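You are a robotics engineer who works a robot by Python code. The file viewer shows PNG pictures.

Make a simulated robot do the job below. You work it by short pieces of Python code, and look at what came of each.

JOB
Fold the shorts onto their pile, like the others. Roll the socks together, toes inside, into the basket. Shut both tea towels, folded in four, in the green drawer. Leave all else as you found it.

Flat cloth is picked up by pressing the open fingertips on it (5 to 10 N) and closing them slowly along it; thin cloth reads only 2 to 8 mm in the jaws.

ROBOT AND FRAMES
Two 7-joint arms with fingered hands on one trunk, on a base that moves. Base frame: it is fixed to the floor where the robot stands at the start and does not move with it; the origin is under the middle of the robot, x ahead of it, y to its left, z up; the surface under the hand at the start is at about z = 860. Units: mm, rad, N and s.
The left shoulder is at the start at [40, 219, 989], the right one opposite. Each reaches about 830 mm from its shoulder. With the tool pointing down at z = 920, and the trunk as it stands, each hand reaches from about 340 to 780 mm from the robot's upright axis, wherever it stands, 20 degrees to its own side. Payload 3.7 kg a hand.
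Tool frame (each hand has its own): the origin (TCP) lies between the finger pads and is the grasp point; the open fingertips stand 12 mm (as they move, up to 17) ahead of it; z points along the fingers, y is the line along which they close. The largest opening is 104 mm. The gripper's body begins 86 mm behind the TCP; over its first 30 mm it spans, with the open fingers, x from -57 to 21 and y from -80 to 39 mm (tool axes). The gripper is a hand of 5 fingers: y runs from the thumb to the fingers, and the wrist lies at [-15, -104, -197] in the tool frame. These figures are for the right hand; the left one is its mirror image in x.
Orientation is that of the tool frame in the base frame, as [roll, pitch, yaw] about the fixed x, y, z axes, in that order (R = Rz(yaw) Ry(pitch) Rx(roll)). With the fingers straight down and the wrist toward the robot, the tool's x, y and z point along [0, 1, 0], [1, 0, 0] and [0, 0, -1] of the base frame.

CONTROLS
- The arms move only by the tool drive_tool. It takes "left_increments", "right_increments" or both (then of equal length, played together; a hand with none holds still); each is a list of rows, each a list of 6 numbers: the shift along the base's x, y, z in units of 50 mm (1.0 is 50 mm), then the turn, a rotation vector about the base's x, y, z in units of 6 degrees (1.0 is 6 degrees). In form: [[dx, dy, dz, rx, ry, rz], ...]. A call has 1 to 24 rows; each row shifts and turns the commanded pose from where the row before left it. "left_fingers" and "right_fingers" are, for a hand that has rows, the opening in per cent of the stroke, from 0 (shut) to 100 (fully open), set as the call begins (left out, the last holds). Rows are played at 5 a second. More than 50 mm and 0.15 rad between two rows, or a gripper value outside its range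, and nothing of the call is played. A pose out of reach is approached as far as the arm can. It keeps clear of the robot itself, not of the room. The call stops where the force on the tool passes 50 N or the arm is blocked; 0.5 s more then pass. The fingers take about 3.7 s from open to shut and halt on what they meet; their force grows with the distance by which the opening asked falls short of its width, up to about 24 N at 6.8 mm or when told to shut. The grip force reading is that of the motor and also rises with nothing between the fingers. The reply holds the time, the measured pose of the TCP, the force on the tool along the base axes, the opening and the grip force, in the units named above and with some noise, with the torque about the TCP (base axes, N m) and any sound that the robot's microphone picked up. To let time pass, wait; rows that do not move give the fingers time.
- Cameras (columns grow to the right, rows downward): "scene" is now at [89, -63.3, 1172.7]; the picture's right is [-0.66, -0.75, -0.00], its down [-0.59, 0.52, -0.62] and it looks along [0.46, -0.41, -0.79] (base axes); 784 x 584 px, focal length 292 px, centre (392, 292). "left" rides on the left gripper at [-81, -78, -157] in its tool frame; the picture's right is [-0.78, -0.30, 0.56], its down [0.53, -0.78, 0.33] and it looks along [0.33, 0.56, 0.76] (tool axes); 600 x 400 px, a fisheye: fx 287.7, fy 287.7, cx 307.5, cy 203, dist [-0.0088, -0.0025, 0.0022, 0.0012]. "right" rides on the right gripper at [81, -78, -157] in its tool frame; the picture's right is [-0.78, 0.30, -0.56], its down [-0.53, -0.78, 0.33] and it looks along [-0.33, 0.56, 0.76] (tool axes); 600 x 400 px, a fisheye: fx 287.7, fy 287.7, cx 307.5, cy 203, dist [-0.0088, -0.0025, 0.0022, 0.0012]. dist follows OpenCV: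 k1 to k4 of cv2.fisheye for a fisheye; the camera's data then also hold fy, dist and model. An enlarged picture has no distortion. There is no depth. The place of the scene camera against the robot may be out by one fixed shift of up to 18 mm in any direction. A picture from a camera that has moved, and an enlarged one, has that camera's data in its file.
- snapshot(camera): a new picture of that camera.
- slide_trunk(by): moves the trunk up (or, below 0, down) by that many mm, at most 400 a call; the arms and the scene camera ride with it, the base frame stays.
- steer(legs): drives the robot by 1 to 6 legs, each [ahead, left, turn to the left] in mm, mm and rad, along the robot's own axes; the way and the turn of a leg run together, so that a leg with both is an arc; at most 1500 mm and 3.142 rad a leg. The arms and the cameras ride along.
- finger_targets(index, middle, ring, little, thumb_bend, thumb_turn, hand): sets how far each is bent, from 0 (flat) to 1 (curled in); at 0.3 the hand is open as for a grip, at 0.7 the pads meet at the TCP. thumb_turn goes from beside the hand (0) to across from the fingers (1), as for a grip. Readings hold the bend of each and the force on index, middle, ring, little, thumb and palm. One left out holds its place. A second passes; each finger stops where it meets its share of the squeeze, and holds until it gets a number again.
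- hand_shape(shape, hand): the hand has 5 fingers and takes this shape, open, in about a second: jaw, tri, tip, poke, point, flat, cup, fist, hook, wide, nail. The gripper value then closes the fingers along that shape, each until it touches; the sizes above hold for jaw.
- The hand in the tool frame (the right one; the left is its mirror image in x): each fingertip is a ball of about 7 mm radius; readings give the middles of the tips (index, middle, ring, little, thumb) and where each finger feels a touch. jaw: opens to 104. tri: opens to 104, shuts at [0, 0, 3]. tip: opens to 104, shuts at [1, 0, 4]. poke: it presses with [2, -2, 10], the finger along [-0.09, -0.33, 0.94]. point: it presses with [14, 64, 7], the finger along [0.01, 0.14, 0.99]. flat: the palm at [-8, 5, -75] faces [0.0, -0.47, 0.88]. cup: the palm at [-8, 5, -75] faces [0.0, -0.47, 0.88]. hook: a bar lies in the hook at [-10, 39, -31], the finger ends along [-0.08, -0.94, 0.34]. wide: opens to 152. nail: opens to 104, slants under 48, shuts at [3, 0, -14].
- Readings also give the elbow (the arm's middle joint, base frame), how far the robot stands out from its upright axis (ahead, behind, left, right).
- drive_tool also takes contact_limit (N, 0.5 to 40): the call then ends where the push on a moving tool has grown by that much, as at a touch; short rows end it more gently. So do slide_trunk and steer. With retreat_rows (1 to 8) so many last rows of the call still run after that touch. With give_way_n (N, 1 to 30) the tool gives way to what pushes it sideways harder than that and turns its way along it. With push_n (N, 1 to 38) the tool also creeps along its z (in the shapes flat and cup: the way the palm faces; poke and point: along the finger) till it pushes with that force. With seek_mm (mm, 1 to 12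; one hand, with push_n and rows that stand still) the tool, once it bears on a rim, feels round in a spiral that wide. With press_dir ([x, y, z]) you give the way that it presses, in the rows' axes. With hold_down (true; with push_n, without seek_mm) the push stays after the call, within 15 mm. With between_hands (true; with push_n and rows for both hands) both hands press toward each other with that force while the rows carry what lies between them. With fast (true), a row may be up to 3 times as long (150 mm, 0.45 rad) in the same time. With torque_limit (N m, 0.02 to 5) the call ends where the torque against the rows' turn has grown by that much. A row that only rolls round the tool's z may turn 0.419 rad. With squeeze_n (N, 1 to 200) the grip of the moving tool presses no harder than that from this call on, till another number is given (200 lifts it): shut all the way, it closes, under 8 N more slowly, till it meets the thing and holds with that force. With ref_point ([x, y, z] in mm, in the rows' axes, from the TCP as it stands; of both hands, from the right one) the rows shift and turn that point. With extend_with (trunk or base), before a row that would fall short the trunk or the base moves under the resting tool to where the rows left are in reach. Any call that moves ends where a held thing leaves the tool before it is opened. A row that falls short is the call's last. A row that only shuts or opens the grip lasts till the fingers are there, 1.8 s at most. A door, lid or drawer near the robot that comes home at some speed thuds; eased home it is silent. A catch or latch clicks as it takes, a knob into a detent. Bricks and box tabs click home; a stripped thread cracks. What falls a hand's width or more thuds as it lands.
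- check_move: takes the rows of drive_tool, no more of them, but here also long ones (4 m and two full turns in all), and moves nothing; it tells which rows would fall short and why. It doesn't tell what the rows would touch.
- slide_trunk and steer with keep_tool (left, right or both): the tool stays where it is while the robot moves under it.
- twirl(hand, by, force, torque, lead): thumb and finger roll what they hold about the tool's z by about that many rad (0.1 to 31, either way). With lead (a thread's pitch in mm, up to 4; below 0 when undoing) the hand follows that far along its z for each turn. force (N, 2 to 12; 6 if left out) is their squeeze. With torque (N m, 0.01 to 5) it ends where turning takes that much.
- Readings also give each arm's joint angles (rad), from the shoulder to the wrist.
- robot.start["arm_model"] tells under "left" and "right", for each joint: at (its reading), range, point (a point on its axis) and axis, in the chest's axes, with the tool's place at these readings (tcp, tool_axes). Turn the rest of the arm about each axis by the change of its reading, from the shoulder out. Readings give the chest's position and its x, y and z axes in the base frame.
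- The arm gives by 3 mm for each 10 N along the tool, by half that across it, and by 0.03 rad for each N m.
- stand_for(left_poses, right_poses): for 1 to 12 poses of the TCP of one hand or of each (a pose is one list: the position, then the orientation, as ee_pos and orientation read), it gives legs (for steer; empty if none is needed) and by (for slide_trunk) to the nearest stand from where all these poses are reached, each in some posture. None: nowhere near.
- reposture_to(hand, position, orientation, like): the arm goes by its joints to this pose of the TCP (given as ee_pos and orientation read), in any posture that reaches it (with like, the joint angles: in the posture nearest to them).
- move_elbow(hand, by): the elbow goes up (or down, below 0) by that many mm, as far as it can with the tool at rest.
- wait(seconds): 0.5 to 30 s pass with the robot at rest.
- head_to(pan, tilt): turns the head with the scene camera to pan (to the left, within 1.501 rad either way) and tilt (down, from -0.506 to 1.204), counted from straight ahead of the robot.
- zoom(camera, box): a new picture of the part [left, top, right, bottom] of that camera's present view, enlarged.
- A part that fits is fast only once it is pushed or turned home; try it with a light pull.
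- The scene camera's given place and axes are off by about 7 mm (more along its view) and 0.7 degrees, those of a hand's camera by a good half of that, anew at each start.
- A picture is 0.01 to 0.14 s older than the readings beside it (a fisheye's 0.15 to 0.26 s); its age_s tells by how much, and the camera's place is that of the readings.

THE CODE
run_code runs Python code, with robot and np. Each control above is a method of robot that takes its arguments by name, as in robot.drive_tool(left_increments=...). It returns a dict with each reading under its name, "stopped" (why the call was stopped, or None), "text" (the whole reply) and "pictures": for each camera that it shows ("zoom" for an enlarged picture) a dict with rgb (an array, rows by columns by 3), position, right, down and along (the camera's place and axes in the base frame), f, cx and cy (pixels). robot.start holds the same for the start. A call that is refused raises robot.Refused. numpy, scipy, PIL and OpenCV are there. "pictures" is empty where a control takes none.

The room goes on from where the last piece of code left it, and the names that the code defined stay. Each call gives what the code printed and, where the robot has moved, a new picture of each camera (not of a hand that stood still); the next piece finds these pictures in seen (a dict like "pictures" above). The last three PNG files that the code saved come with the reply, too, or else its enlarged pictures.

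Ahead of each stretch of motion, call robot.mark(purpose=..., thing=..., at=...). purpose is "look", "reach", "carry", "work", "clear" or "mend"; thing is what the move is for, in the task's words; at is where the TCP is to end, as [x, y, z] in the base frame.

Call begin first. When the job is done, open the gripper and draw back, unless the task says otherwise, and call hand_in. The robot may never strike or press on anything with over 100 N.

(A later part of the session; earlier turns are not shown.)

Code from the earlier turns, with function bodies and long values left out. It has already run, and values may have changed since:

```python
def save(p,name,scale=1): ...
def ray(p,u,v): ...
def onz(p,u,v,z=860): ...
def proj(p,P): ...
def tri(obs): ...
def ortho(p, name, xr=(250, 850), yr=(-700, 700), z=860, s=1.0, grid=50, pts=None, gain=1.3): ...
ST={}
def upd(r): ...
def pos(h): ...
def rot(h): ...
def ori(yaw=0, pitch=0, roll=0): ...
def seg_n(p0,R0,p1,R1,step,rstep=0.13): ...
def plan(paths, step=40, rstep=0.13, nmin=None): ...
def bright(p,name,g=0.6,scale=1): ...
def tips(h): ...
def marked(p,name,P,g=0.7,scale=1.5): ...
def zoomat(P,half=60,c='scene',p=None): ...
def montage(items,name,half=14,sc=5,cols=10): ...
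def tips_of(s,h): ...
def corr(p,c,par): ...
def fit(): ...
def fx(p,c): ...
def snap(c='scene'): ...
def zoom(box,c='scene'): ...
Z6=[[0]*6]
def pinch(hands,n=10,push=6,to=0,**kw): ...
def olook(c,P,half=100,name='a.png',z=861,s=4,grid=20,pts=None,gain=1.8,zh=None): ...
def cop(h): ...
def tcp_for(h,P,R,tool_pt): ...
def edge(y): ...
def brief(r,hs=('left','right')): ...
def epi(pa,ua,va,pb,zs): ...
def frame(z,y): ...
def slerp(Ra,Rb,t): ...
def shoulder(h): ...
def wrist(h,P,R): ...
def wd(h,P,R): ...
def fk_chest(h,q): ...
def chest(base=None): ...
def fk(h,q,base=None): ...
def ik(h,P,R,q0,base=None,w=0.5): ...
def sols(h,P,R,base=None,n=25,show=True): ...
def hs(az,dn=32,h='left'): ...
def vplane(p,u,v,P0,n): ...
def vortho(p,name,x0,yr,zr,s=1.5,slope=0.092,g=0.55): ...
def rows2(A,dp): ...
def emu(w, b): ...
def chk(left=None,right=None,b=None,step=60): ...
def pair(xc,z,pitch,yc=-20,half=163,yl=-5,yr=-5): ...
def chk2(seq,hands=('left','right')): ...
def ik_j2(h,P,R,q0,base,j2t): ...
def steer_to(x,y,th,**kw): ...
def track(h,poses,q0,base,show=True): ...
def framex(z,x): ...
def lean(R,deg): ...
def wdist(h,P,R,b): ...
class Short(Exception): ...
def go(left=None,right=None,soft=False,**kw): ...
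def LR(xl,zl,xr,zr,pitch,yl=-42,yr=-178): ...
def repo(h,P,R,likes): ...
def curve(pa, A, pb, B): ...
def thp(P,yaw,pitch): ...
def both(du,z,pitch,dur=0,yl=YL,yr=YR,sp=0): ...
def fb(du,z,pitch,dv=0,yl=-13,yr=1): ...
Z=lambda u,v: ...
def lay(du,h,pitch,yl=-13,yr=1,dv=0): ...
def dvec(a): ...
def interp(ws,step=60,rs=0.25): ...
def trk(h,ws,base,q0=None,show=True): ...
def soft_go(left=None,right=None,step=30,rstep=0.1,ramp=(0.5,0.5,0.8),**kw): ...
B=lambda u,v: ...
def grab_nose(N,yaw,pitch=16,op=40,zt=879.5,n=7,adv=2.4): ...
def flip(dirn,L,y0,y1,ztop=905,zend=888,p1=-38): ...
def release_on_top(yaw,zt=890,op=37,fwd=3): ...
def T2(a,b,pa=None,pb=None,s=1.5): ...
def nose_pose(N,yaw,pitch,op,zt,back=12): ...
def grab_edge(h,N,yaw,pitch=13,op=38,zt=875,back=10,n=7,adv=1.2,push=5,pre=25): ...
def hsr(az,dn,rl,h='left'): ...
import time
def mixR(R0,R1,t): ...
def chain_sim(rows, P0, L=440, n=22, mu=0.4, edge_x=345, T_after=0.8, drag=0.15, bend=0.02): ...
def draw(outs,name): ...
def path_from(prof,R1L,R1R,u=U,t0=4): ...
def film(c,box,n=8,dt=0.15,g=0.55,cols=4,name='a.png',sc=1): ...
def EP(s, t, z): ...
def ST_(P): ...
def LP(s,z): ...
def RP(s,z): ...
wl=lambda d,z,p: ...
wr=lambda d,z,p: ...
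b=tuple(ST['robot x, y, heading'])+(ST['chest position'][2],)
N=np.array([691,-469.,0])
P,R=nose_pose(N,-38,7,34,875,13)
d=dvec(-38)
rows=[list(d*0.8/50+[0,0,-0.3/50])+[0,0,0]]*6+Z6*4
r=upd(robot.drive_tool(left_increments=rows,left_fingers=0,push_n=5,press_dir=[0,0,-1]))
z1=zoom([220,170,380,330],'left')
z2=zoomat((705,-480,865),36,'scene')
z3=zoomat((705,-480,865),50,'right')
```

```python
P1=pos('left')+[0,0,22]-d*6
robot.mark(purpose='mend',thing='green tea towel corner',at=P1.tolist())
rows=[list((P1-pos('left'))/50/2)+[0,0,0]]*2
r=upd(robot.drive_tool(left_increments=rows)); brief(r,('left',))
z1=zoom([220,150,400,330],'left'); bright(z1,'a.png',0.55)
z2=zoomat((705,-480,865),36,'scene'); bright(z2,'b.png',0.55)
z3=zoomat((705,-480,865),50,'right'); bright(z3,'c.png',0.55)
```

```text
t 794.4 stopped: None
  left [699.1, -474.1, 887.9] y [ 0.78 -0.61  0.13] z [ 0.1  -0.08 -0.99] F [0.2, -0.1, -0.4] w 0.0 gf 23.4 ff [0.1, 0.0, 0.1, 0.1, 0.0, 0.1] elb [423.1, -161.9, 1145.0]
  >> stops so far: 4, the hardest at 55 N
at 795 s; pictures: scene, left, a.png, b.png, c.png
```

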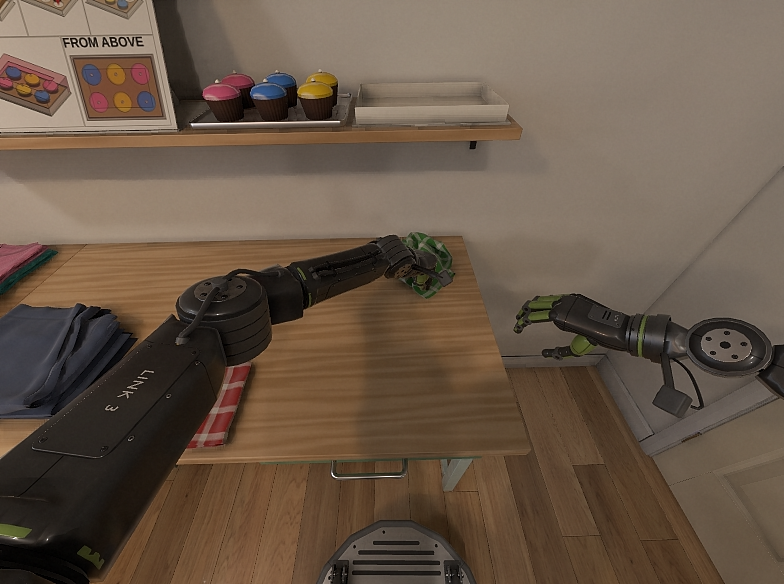

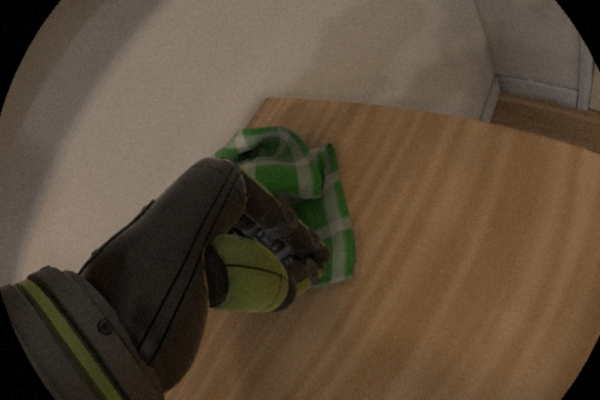

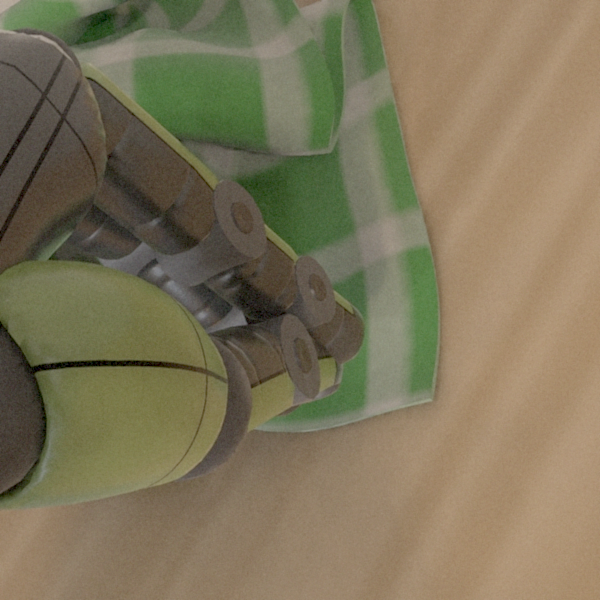

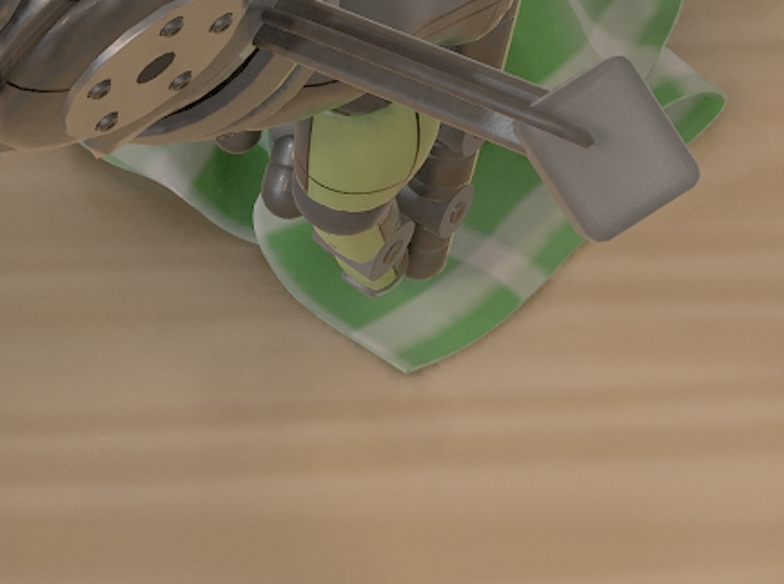

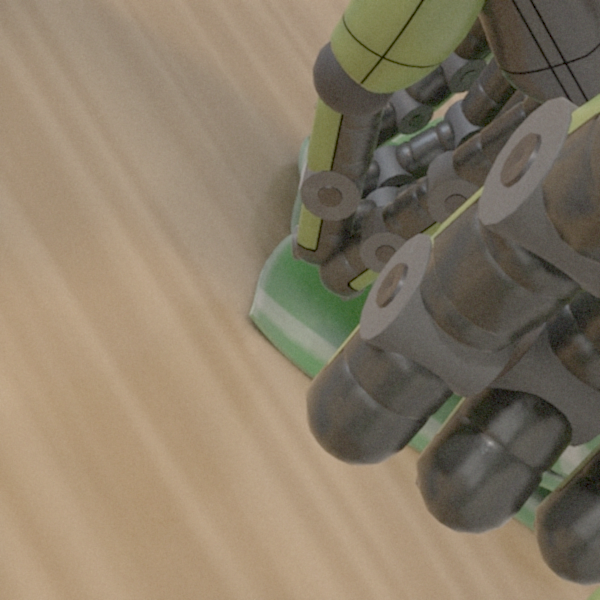

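```python
print(tri([(z1,433,402),(z2,408,372),(z3,250,316)]))
print(tri([(z1,388,411),(z2,357,342),(z3,255,293)]))
# hem curve by two-view matching
def curve_tri(pa,A,pb,B):
    B=np.array(B,float); Bs=np.vstack([B[i]+(B[i+1]-B[i])*t for i in range(len(B)-1) for t in np.linspace(0,1,20)])
    for a in A:
        best=min((tri([(pa,a[0],a[1]),(pb,u,v)]) for u,v in Bs),key=lambda x:x[1].sum()); print(a,best)
curve_tri(z2,[(357,342),(330,326),(305,308),(285,287),(268,262),(256,235),(253,212)],z3,[(250,316),(255,293),(259,273),(268,257),(280,243),(292,236),(320,230)])
print()
curve_tri(z1,[(388,411),(360,421),(330,429),(300,432),(270,431)],z2,[(408,372),(357,342),(330,326),(305,308),(285,287),(268,262),(256,235),(253,212)])
```

```text
(array([ 682.4, -479.6,  860.5]), array([1.1, 0.2, 0.9]))
(array([ 693.8, -471. ,  859.3]), array([1.7, 1.5, 0.8]))
(357, 342) (array([ 698.9, -470.8,  854.9]), array([0., 0.]))
(330, 326) (array([ 706.2, -465.5,  853.7]), array([0., 0.]))
(305, 308) (array([ 711. , -460.1,  855.8]), array([0., 0.]))
(285, 287) (array([ 716.9, -456.1,  857.7]), array([0., 0.]))
(268, 262) (array([ 723.6, -452.8,  860.1]), array([0.1, 0.1]))
(256, 235) (array([ 731.4, -451.1,  862. ]), array([0., 0.]))
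(253, 212) (array([ 737.7, -451.3,  863.7]), array([0.1, 0.1]))

(388, 411) (array([ 690.6, -472. ,  861. ]), array([0.2, 0.2]))
(360, 421) (array([ 696.2, -466.7,  861.2]), array([0.1, 0.1]))
(330, 429) (array([ 703.1, -461.3,  860.9]), array([0., 0.]))
(300, 432) (array([ 710.4, -456.8,  861.2]), array([0., 0.]))
(270, 431) (array([ 717.3, -453.2,  863.2]), array([0., 0.]))
at 795 s; pictures: none, as the robot has not moved
```

```python
Pg=np.array([708,-478.5,872.]); 
for yaw in (10,18):
  for bb in [(62,-400,-0.121),(60,-440,-0.121),(55,-480,-0.121),(60,-420,-0.2)]:
    b=bb+(1215,); print(yaw,bb)
    trk('left',[(pos('left'),rot('left')),(Pg+[0,0,16],ori(yaw,0)),(Pg,ori(yaw,0))],b)
```

```text
10 (62, -400, -0.121)
l [ 699. -474.  888.] [ 1.2   0.27 -1.41  1.12  0.92 -0.75  0.44] err 0 marg 0.67 elb [ 425. -156. 1106.]
l [ 708. -478.  888.] [ 1.25 -0.03 -1.4   0.83  0.59 -1.25  1.28] err 0 marg 0.37 elb [ 423. -252. 1117.]
l [ 708. -478.  872.] [ 1.22 -0.05 -1.41  0.79  0.58 -1.22  1.28] err 0 marg 0.35 elb [ 420. -256. 1111.]
10 (60, -440, -0.121)
l [ 699. -474.  888.] [ 1.19  0.38 -1.39  1.2   0.96 -0.74  0.39] err 0 marg 0.78 elb [ 418. -162. 1106.]
l [ 708. -478.  888.] [ 1.22  0.1  -1.37  0.98  0.58 -1.28  1.27] err 0 marg 0.5 elb [ 425. -249. 1110.]
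l [ 708. -478.  872.] [ 1.2   0.09 -1.38  0.95  0.57 -1.24  1.28] err 0 marg 0.49 elb [ 423. -253. 1104.]
10 (55, -480, -0.121)
l [ 699. -474.  888.] [ 1.18  0.47 -1.38  1.23  1.02 -0.72  0.31] err 0 marg 0.87 elb [ 406. -173. 1107.]
l [ 708. -478.  888.] [ 1.2   0.21 -1.33  1.08  0.57 -1.28  1.23] err 0 marg 0.61 elb [ 419. -254. 1104.]
l [ 708. -478.  872.] [ 1.18  0.2  -1.35  1.05  0.56 -1.24  1.25] err 0 marg 0.6 elb [ 417. -257. 1099.]
10 (60, -420, -0.2)
l [ 699. -474.  888.] [ 1.18  0.45 -1.38  1.26  0.89 -0.76  0.49] err 0 marg 0.85 elb [ 434. -148. 1105.]
l [ 708. -478.  888.] [ 1.21  0.17 -1.37  1.04  0.57 -1.32  1.32] err 0 marg 0.57 elb [ 441. -238. 1109.]
l [ 708. -478.  872.] [ 1.2   0.16 -1.38  1.01  0.56 -1.29  1.33] err 0 marg 0.56 elb [ 439. -241. 1103.]
18 (62, -400, -0.121)
l [ 699. -474.  888.] [ 1.2   0.27 -1.41  1.12  0.92 -0.75  0.44] err 0 marg 0.67 elb [ 425. -156. 1106.]
l [ 708. -478.  888.] [ 1.26 -0.1  -1.41  0.74  0.59 -1.3   1.38] err 0 marg 0.3 elb [ 420. -271. 1122.]
l [ 708. -478.  872.] [ 1.24 -0.11 -1.42  0.7   0.57 -1.27  1.39] err 0 marg 0.29 elb [ 416. -276. 1116.]
18 (60, -440, -0.121)
l [ 699. -474.  888.] [ 1.19  0.38 -1.39  1.2   0.96 -0.74  0.39] err 0 marg 0.78 elb [ 418. -162. 1106.]
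l [ 708. -478.  888.] [ 1.24  0.05 -1.4   0.92  0.58 -1.34  1.39] err 0 marg 0.45 elb [ 425. -266. 1115.]
l [ 708. -478.  872.] [ 1.22  0.04 -1.41  0.88  0.57 -1.3   1.4 ] err 0 marg 0.44 elb [ 422. -269. 1109.]
18 (55, -480, -0.121)
l [ 699. -474.  888.] [ 1.18  0.47 -1.38  1.23  1.02 -0.72  0.31] err 0 marg 0.87 elb [ 406. -173. 1107.]
l [ 708. -478.  888.] [ 1.22  0.17 -1.37  1.03  0.57 -1.35  1.37] err 0 marg 0.57 elb [ 421. -268. 1110.]
l [ 708. -478.  872.] [ 1.2   0.16 -1.39  1.    0.56 -1.31  1.38] err 0 marg 0.56 elb [ 419. -271. 1104.]
18 (60, -420, -0.2)
l [ 699. -474.  888.] [ 1.18  0.45 -1.38  1.26  0.89 -0.76  0.49] err 0 marg 0.85 elb [ 434. -148. 1105.]
l [ 708. -478.  888.] [ 1.24  0.12 -1.4   0.98  0.58 -1.38  1.45] err 0 marg 0.52 elb [ 441. -254. 1114.]
l [ 708. -478.  872.] [ 1.22  0.1  -1.41  0.94  0.57 -1.35  1.46] err 0 marg 0.51 elb [ 439. -257. 1108.]
at 795 s; pictures: none, as the robot has not moved
```

```python
robot.mark(purpose='mend',thing='green tea towel corner',at=[708,-478.5,880])
steer_to(60,-420,-0.121,keep_tool='left')
go(left=[((704,-477,893),mixR(rot('left'),ori(15,0),0.6)),((708,-479,882),ori(15,0))],lf=30,step=20,rstep=0.12)
print(tips('left').round(1))
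z1=zoom([220,150,400,330],'left'); bright(z1,'a.png',0.55)
z2=zoomat((705,-480,865),36,'scene'); bright(z2,'b.png',0.55)
T=tips('left')
ortho([z1],'c.png',xr=(650,790),yr=(-550,-410),z=860,s=5,grid=10,gain=1.7,pts=T)
```

```text
base [58.6, -418.5, -0.118] None
t 800.1 stopped: None
  left [707.5, -478.9, 881.5] y [0.97 0.26 0.  ] z [ 0.    0.01 -1.  ] F [-0.1, -0.1, -0.5] w 33.0 gf 0.1 ff [0.0, 0.1, 0.1, 0.1, 0.0, 0.1] elb [428.1, -260.0, 1141.2]
  >> stops so far: 4, the hardest at 55 N
[[ 730.4 -478.7  877. ]
 [ 726.1 -462.6  878.1]
 [ 723.  -446.7  881.6]
 [ 720.7 -430.6  893.4]
 [ 684.5 -484.8  878.4]]
at 800 s; pictures: scene, right, left, a.png, b.png, c.png
```

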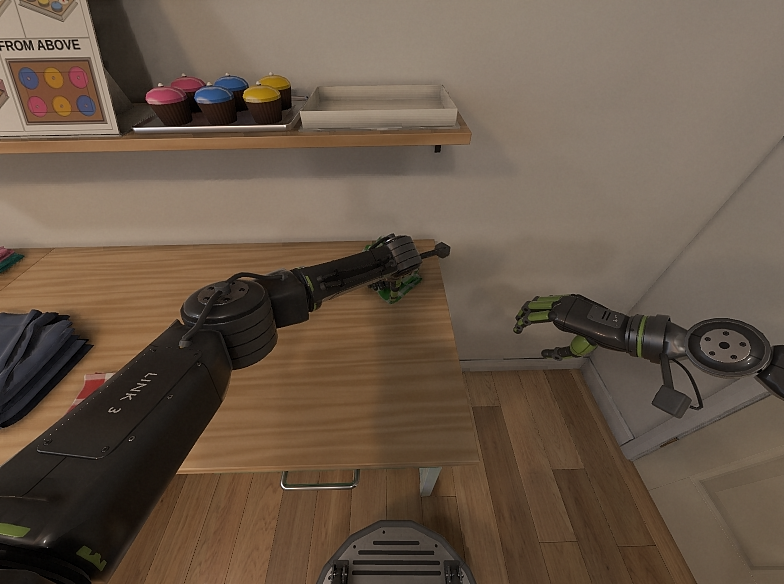

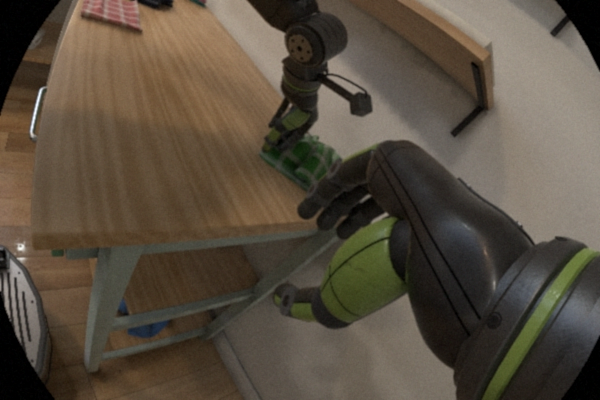

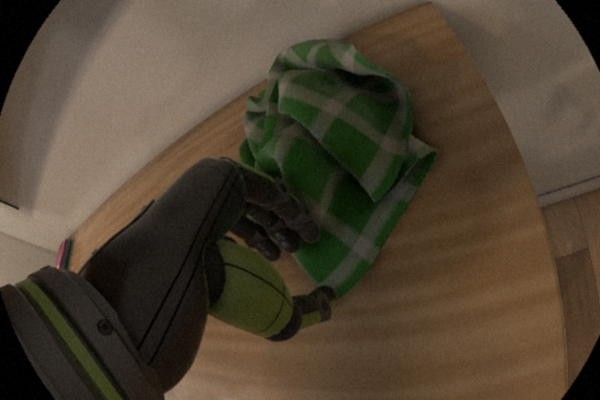

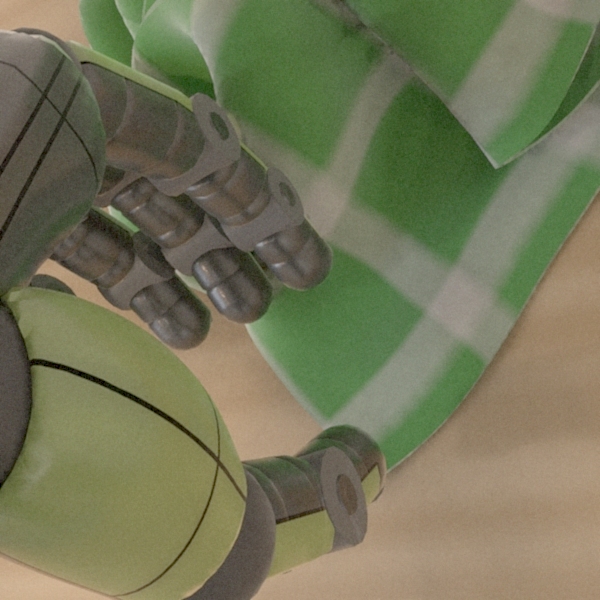

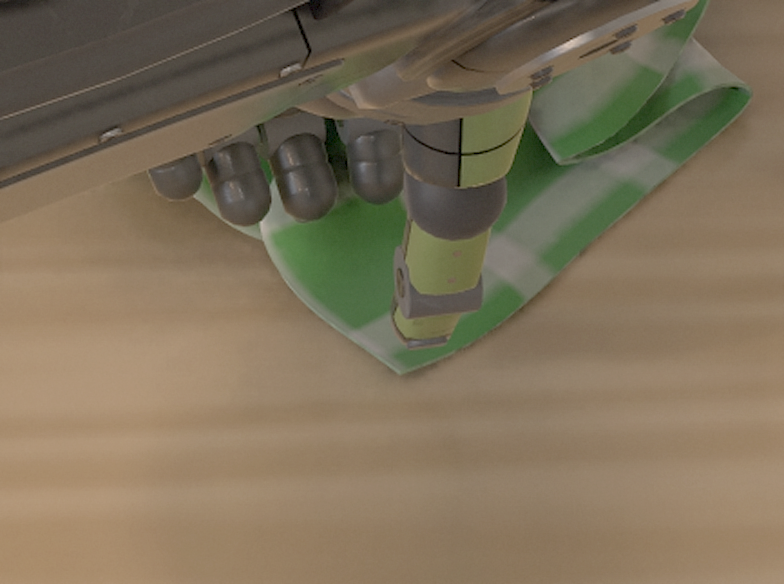

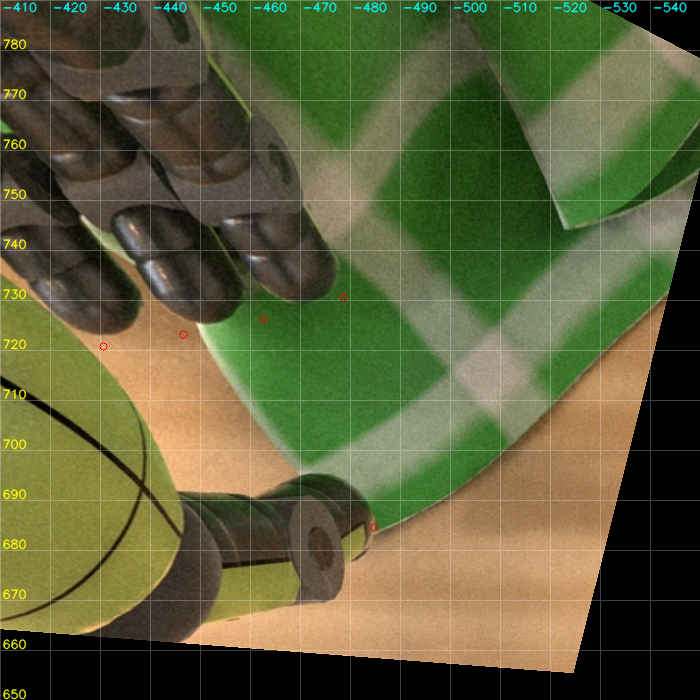

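```python
robot.mark(purpose='mend',thing='pinch green tea towel corner',at=[710.5,-480,872])
go(left=[((710.5,-480,875),ori(15,0.5))],step=20,quiet=True)
r=upd(robot.drive_tool(left_increments=Z6*5,push_n=7)); brief(r,('left',)); print(tips('left').round(1))
r=pinch(['left'],n=11,push=7); print(ST['left_fingertips'])
z1=zoom([220,170,380,330],'left'); bright(z1,'a.png',0.55)
z2=zoomat((705,-480,865),36,'scene'); bright(z2,'b.png',0.55)
z3=zoomat((705,-480,865),40,'right'); bright(z3,'c.png',0.55)
```

```text
t 802.2 stopped: None
  left [712.8, -479.7, 869.0] y [0.97 0.26 0.02] z [ 0.02 -0.   -1.  ] F [1.4, 0.4, 5.0] w 29.9 gf 5.0 ff [0.0, 0.0, 0.0, 0.0, 0.0, 0.0] elb [424.0, -267.0, 1133.1]
  >> left_mean force: [0.13, 0.38, 3.65]
  >> right_mean force: [-0.08, 0.55, 0.52]
  >> stops so far: 4, the hardest at 55 N
[[ 732.4 -479.4  866.7]
 [ 730.1 -464.3  866. ]
 [ 723.6 -449.   869.1]
 [ 720.2 -432.5  881.3]
 [ 695.2 -484.   867.6]]
t 804.9 stopped: None
  left [712.8, -480.1, 869.3] y [0.97 0.26 0.01] z [ 0.01 -0.   -1.  ] F [1.1, 0.4, 7.4] w 3.3 gf 23.9 ff [0.1, 0.0, 0.1, 0.0, 0.0, 0.0] elb [424.0, -267.0, 1133.1]
  >> left_mean force: [1.1, 0.43, 7.16]
  >> right_mean force: [-0.16, 0.54, 0.46]
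  >> stops so far: 4, the hardest at 55 N
[[-6.9, 7.9, 4.0], [11.2, 8.6, 2.8], [26.8, 3.2, -0.8], [42.5, 5.1, -12.1], [-2.0, -3.5, 0.2]]
at 805 s; pictures: scene, left, a.png, b.png, c.png
```

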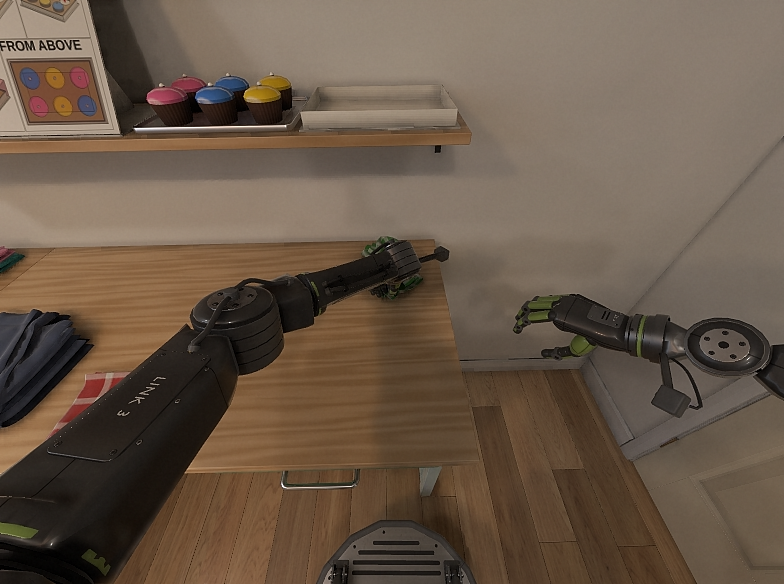

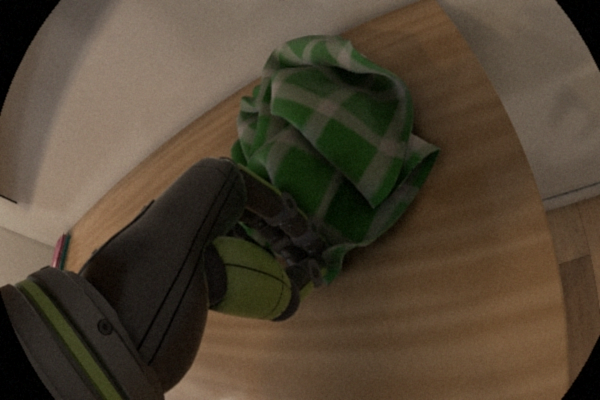

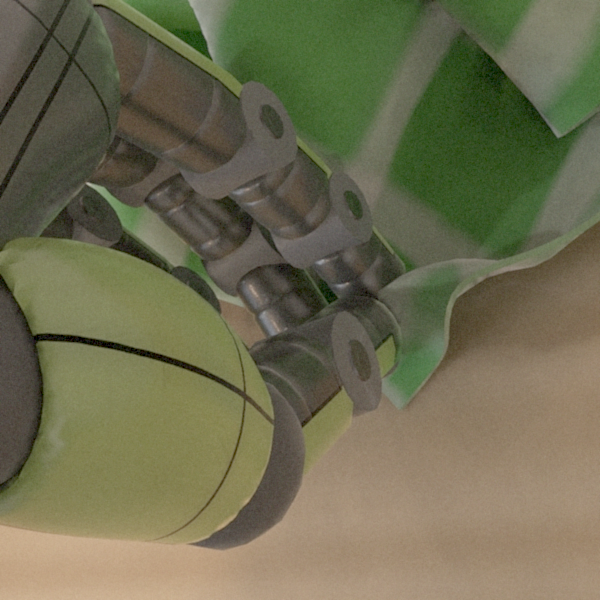

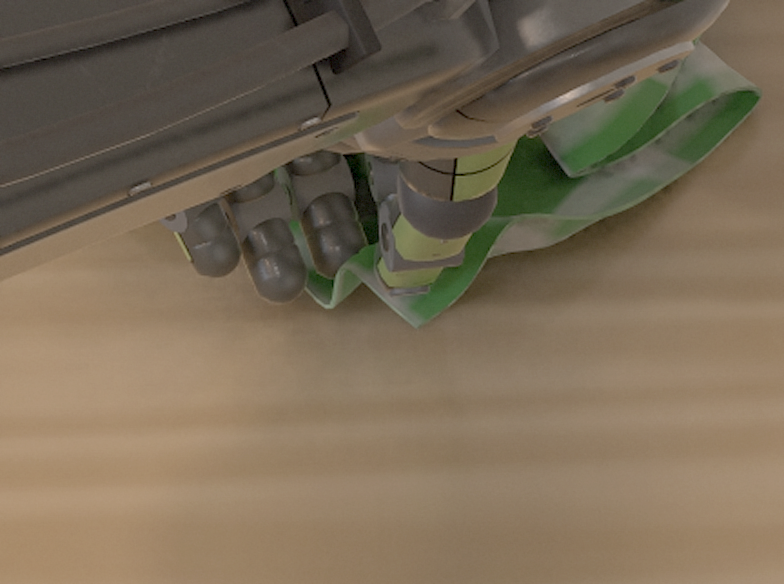

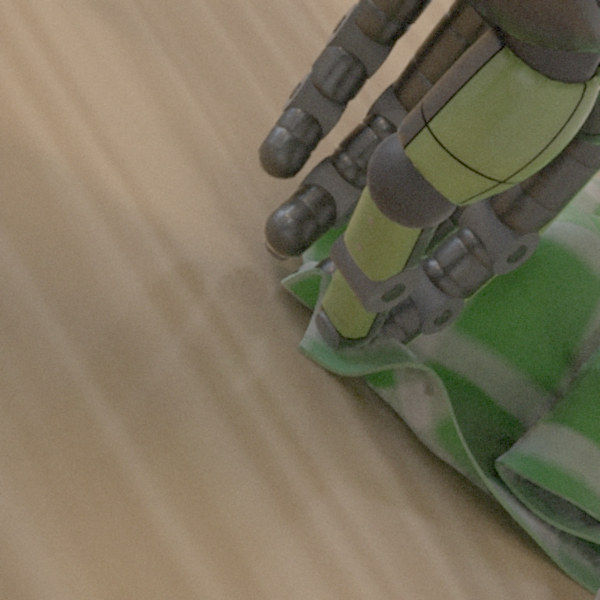

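```python
robot.mark(purpose='carry',thing='green tea towel (lift by its corner)',at=[580,-420,1350])
go(left=[((712,-480,885),ori(15,1)),((708,-480,920),ori(12,8)),((690,-478,1000),ori(6,20))],step=25)
z1=zoom([160,100,440,380],'left'); bright(z1,'a.png',0.55)
z3=zoomat((720,-485,940),90,'right'); bright(z3,'c.png',0.55)
```

```text
t 806.8 stopped: None
  left [688.6, -478.4, 995.8] y [0.94 0.1  0.34] z [ 0.33  0.04 -0.94] F [0.5, -0.3, -0.5] w 0.0 gf 23.9 ff [0.0, 0.0, 0.0, 0.0, 0.0, 0.1] elb [441.1, -199.0, 1188.2]
  >> stops so far: 4, the hardest at 55 N
at 807 s; pictures: scene, left, a.png, c.png
```

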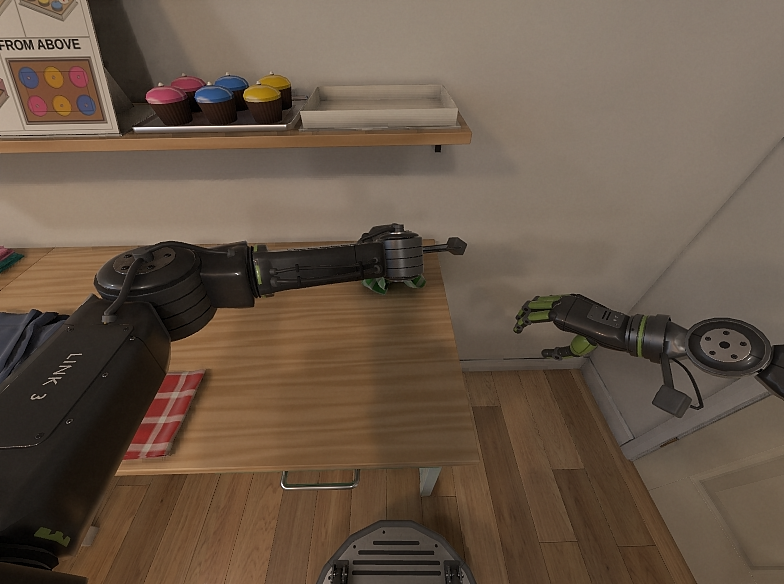

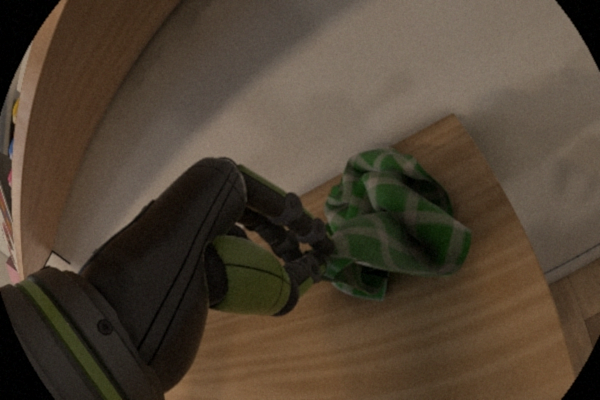

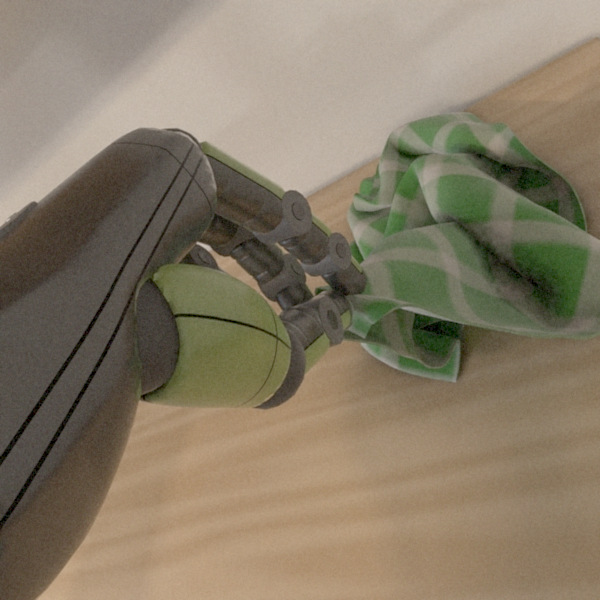

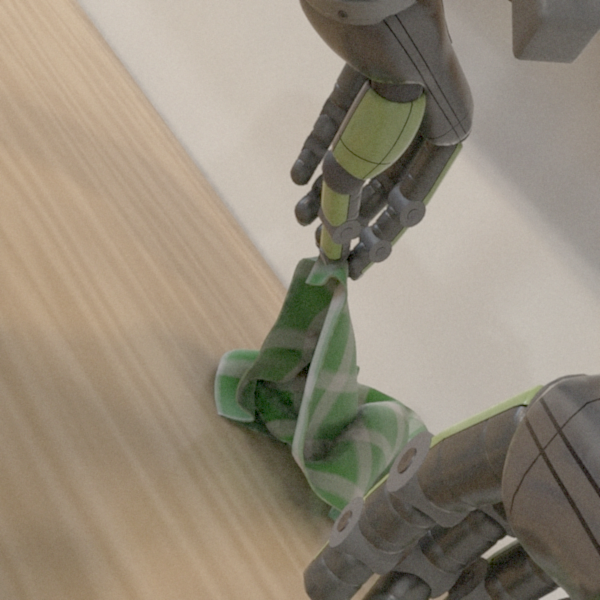

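```python
b=tuple(ST['robot x, y, heading'])+(ST['chest position'][2],)
W=[((672,-470,1080),ori(4,26)),((645,-455,1170),ori(2,32)),((605,-435,1270),ori(0,38)),((570,-418,1345),ori(0,42)),((555,-410,1370),ori(0,43))]
trk('left',[(pos('left'),rot('left'))]+W,b)
go(left=W,step=28)
ps=snap(); bright(ps,'a.png',0.7,1.3)
pr=snap('right'); bright(pr,'b.png',0.6,1.5)
z1=zoom([160,100,440,380],'left'); bright(z1,'c.png',0.55)
```

```text
l [ 689. -478.  996.] [ 1.38  0.19 -1.54  1.41  0.4  -1.44  1.53] err 0 marg 0.56 elb [ 437. -201. 1161.]
l [ 672 -470 1080] [ 1.54  0.26 -1.56  1.61  0.45 -1.54  1.55] err 0 marg 0.46 elb [ 441. -178. 1211.]
l [ 645 -455 1170] [ 1.83  0.33 -1.67  1.79  0.6  -1.57  1.64] err 0 marg 0.44 elb [ 429. -154. 1295.]
l [ 605 -435 1270] [ 2.11  0.41 -1.69  1.94  0.77 -1.58  1.64] err 0 marg 0.43 elb [ 392. -127. 1372.]
l [ 570 -418 1345] [ 2.3   0.45 -1.64  1.98  0.89 -1.61  1.59] err 0 marg 0.4 elb [ 358. -110. 1413.]
l [ 555 -410 1370] [ 2.35  0.47 -1.61  1.98  0.94 -1.62  1.56] err 0 marg 0.38 elb [ 345. -102. 1424.]
t 810.9 stopped: None
  left [553.7, -409.7, 1369.8] y [0.73 0.   0.68] z [ 0.68  0.   -0.73] F [0.4, -0.5, -0.3] w 0.0 gf 23.9 ff [0.0, 0.0, 0.1, 0.0, 0.0, 0.0] elb [388.1, -112.1, 1372.0]
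  >> stops so far: 4, the hardest at 55 N
at 812 s; pictures: scene, left, a.png, b.png, c.png
```

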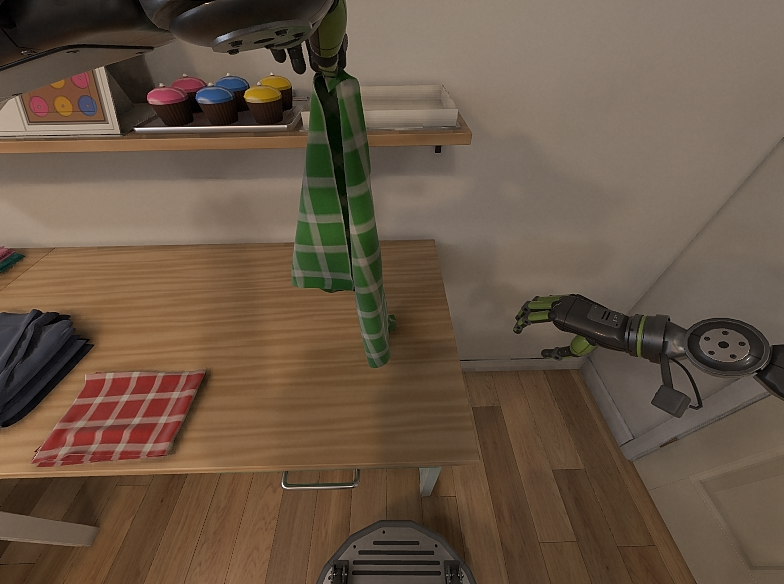

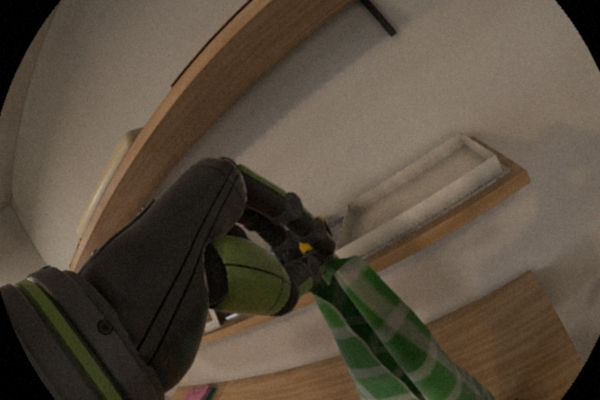

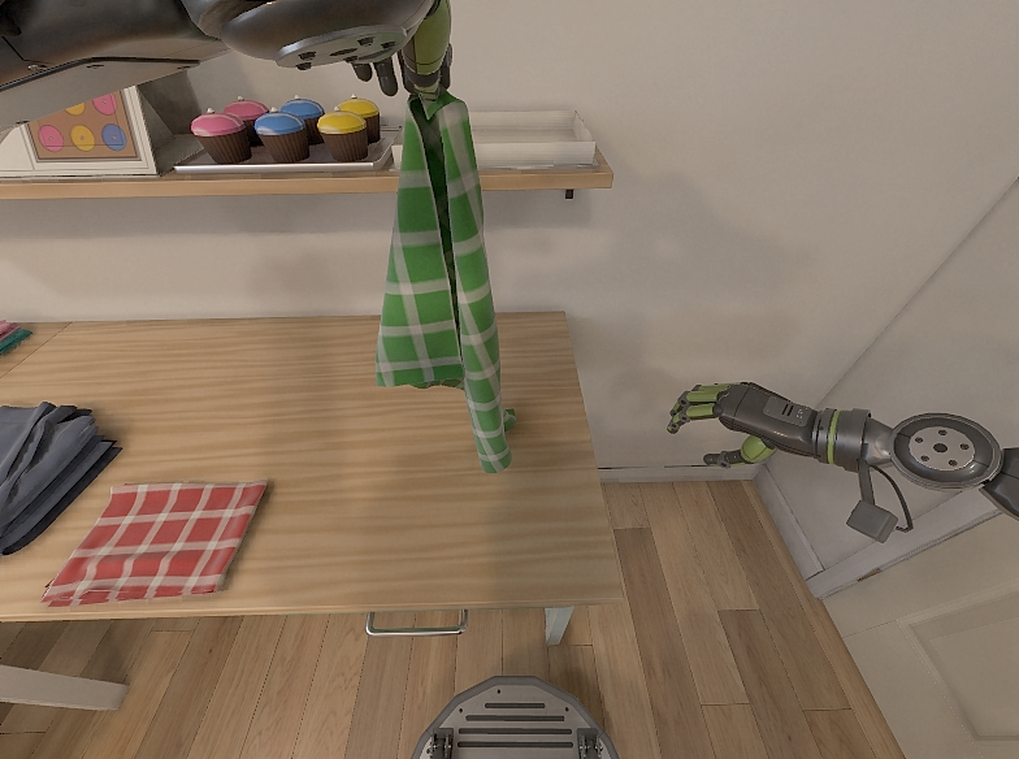

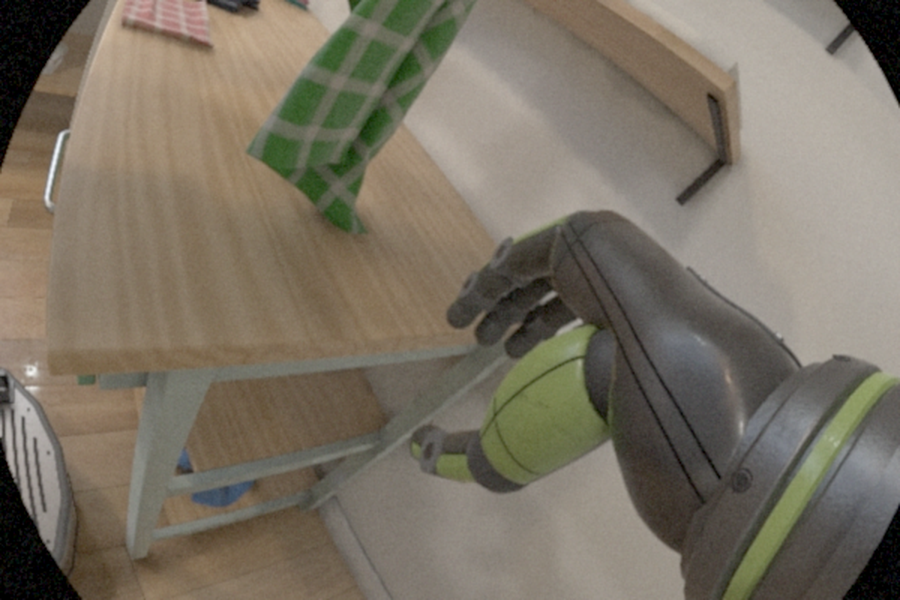

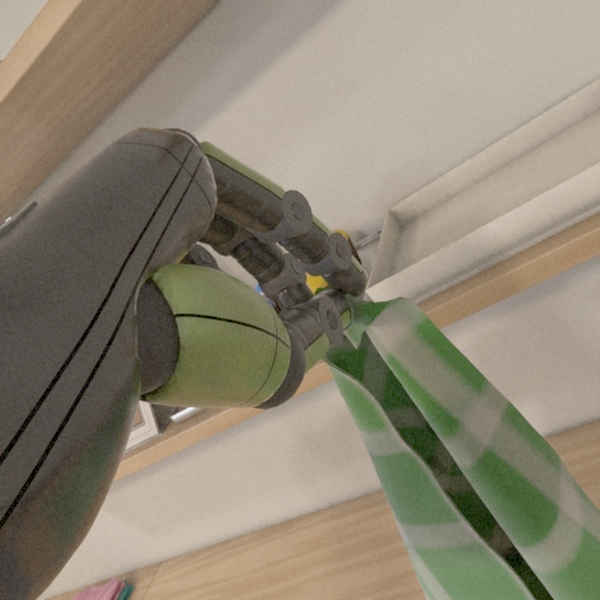

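```python
za=zoom([290,30,390,105]); bright(za,'a.png',0.55)
zb=zoom([300,270,440,375]); bright(zb,'b.png',0.55)
zc=zoom([150,40,280,170],'right'); bright(zc,'c.png',0.55)
```

```text
at 816 s; pictures: a.png, b.png, c.png
```

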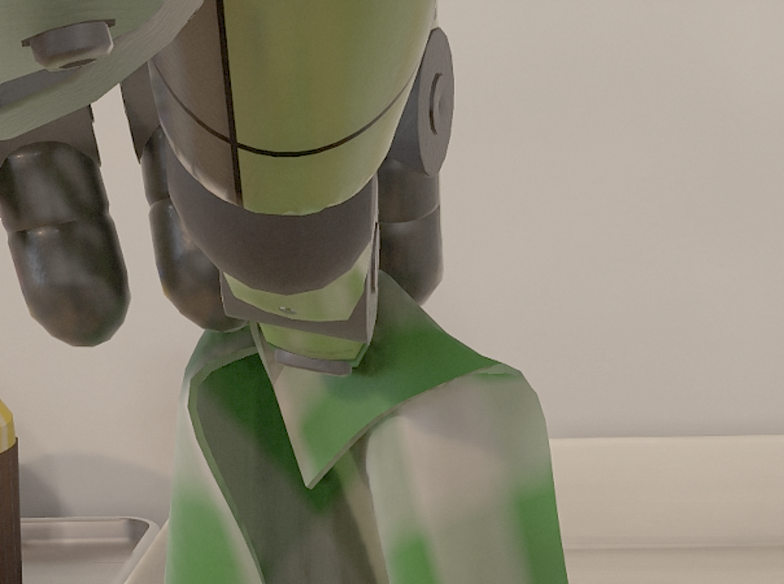

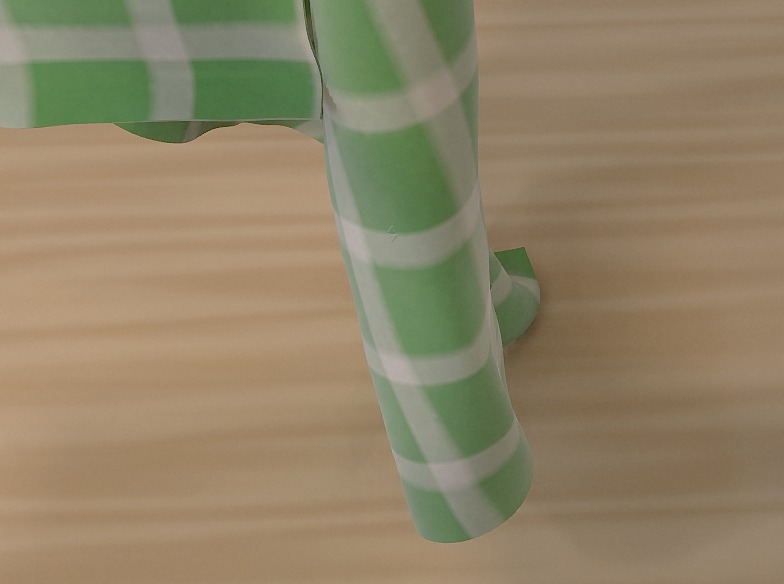

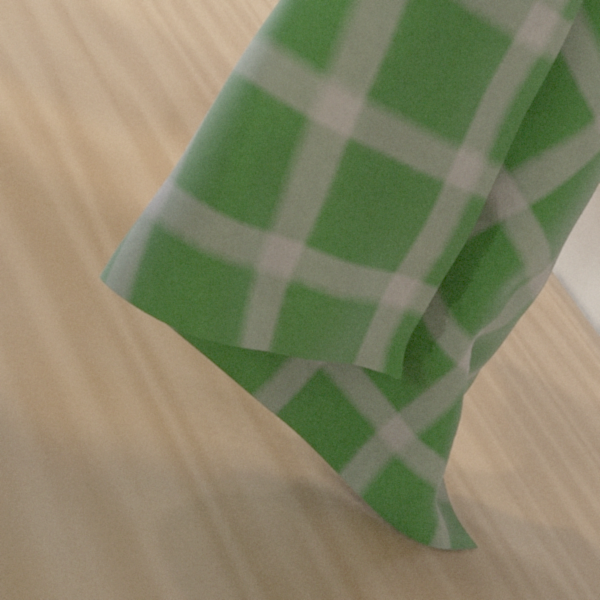

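```python
print('tail',tri([(zb,525,248),(zc,476,549)]))
print('fold',tri([(zb,447,542),(zc,102,278)]))
print('corner?',tri([(zb,505,346),(zc,402,376)]))
for z in (900,915,930,945): 
    P=onz(zc,402,376,z); print(z,P.round(),proj(zb,P).round(),np.linalg.norm(P-pos('left')).round())
```

```text
tail (array([ 650.5, -484.5,  858.6]), array([0.4, 0.4]))
fold (array([ 475.8, -436.5,  915.3]), array([0.1, 0.1]))
corner? (array([ 559.3, -469. ,  926.3]), array([9.7, 9.7]))
900 [ 618. -419.  900.] [[376. 258.]] 474.0
915 [ 594. -444.  915.] [[441. 275.]] 458.0
930 [ 569. -470.  930.] [[511. 294.]] 444.0
945 [ 545. -495.  945.] [[588. 315.]] 433.0
at 816 s; pictures: none, as the robot has not moved
```

```python
b=tuple(ST['robot x, y, heading'])+(ST['chest position'][2],)
WL=[((556,-402,1384),ori(-20,42)),((558,-392,1386),ori(-50,42)),((560,-385,1372),ori(-70,42))]
RR=hsr(78,24,15,'right')
WR=[(pos('right')+(np.array([500,-570,965])-pos('right'))*t,mixR(rot('right'),RR,t)) for t in (0.3,0.72,1)]
trk('left',[(pos('left'),rot('left'))]+WL,b)
trk('right',[(pos('right'),rot('right'))]+WR+[((525,-420,935),RR)],b)
chk(left=WL,right=WR)
print(wrist('right',np.array([525,-420,935.]),RR).round())
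```

```text
l [ 554. -410. 1370.] [ 2.32  0.47 -1.58  1.99  0.92 -1.65  1.55] err 0 marg 0.35 elb [ 351. -103. 1419.]
l [ 556 -402 1384] [ 2.13  0.7  -1.32  2.02  0.96 -1.34  1.2 ] err 0 marg 0.49 elb [ 360.  -41. 1359.]
l [ 558 -392 1386] [ 1.77  0.84 -0.96  1.87  1.42 -0.96  0.45] err 0 marg 0.51 elb [ 367.   -6. 1276.]
l [ 560 -385 1372] [ 1.51  0.71 -0.63  1.66  1.79 -1.1  -0.12] err 0 marg 0.74 elb [ 394.  -35. 1220.]
r [ 456. -712.  986.] [ 0.85  1.49 -1.17  2.07  2.11 -0.33 -0.84] err 0 marg 0.44 elb [  74. -956. 1198.]
r [ 469. -669.  979.] [ 0.23  1.23 -0.48  2.03  1.85 -0.45 -0.4 ] err 0 marg 0.46 elb [  81. -938. 1115.]
r [ 488. -610.  971.] [ 0.11  0.86 -0.32  1.98  1.6  -0.55  0.05] err 0 marg 0.51 elb [  87. -879. 1014.]
r [ 500. -570.  965.] [ 0.07  0.66 -0.3   1.95  1.47 -0.53  0.31] err 0 marg 0.55 elb [  87. -831.  969.]
r [ 525 -420  935] [ 0.22  0.35 -0.63  1.84  0.77 -0.43  0.76] err 0 marg 0.57 elb [ 143. -745.  930.]
None every row is in reach
[ 390. -592.  977.]
at 816 s; pictures: scene
```

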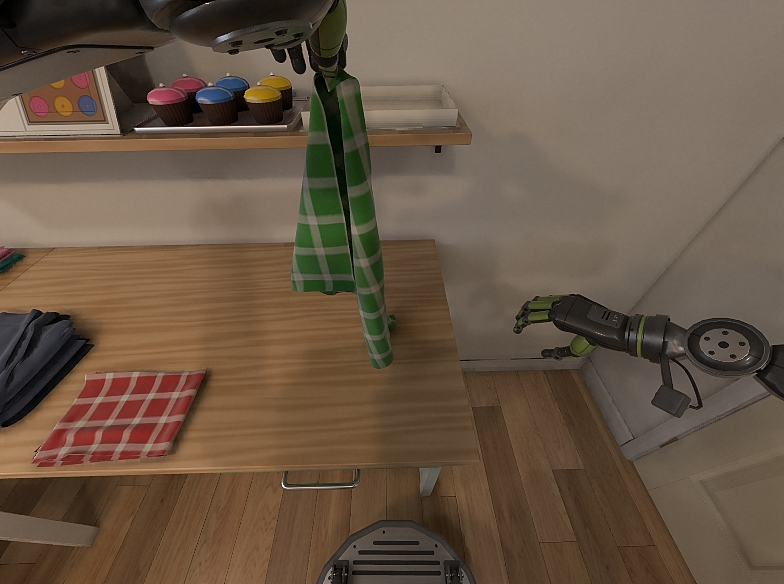

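```python
za2=zoom([290,30,390,105]); bright(za2,'a.png',0.55)
zc2=zoom([150,40,280,170],'right'); bright(zc2,'c.png',0.55)
z1=zoom([270,210,390,330],'left'); bright(z1,'b.png',0.5)
```

```text
at 816 s; pictures: a.png, c.png, b.png
```

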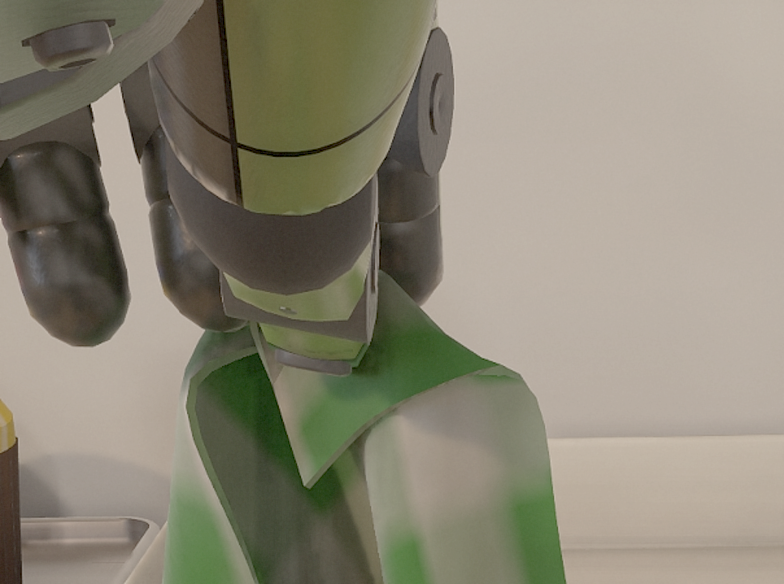

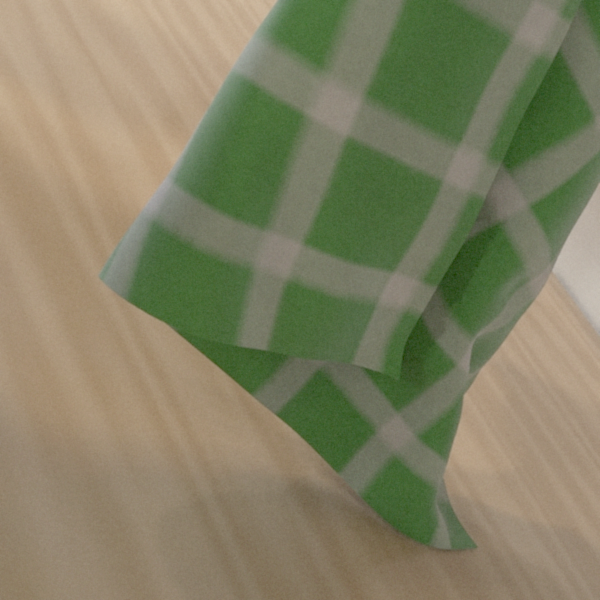

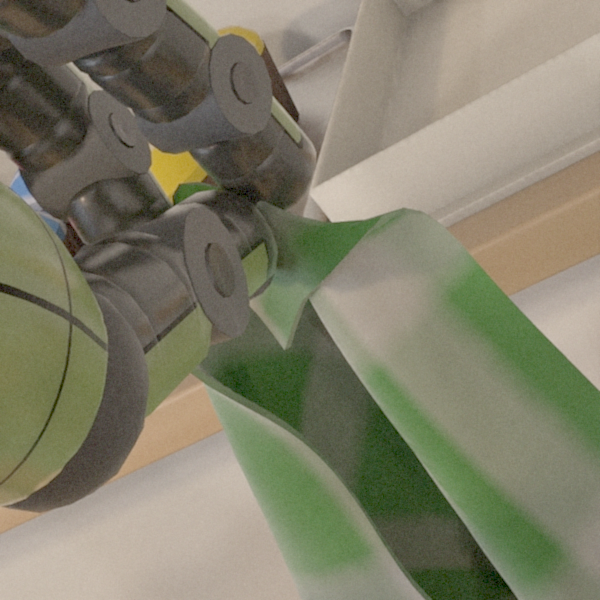

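```python
robot.mark(purpose='reach',thing='green tea towel, second corner',at=[525,-420,935])
go(left=WL,right=WR,rf=44,step=20,rstep=0.085)
time.sleep(2)
ps=snap(); zb=zoom([270,250,440,377]); bright(zb,'b.png',0.55)
zc=zoom([180,100,440,360],'right'); bright(zc,'c.png',0.55)
```

```text
t 820.3 stopped: None
  left [561.3, -384.4, 1371.7] y [ 0.26 -0.7   0.67] z [ 0.24 -0.63 -0.74] F [-0.2, 0.5, 0.7] w 0.0 gf 24.2 ff [0.0, 0.1, 0.1, 0.0, 0.1, 0.0] elb [371.1, -7.0, 1252.2]
  right [500.6, -570.4, 964.7] y [ 0.97 -0.09  0.24] z [ 0.18  0.89 -0.41] F [-0.1, 0.1, 0.5] w 45.8 gf 0.0 ff [0.1, 0.0, 0.0, 0.0, 0.1, 0.0] elb [136.9, -917.2, 1075.2]
  >> stops so far: 4, the hardest at 55 N
at 822 s; pictures: scene, right, left, b.png, c.png
```

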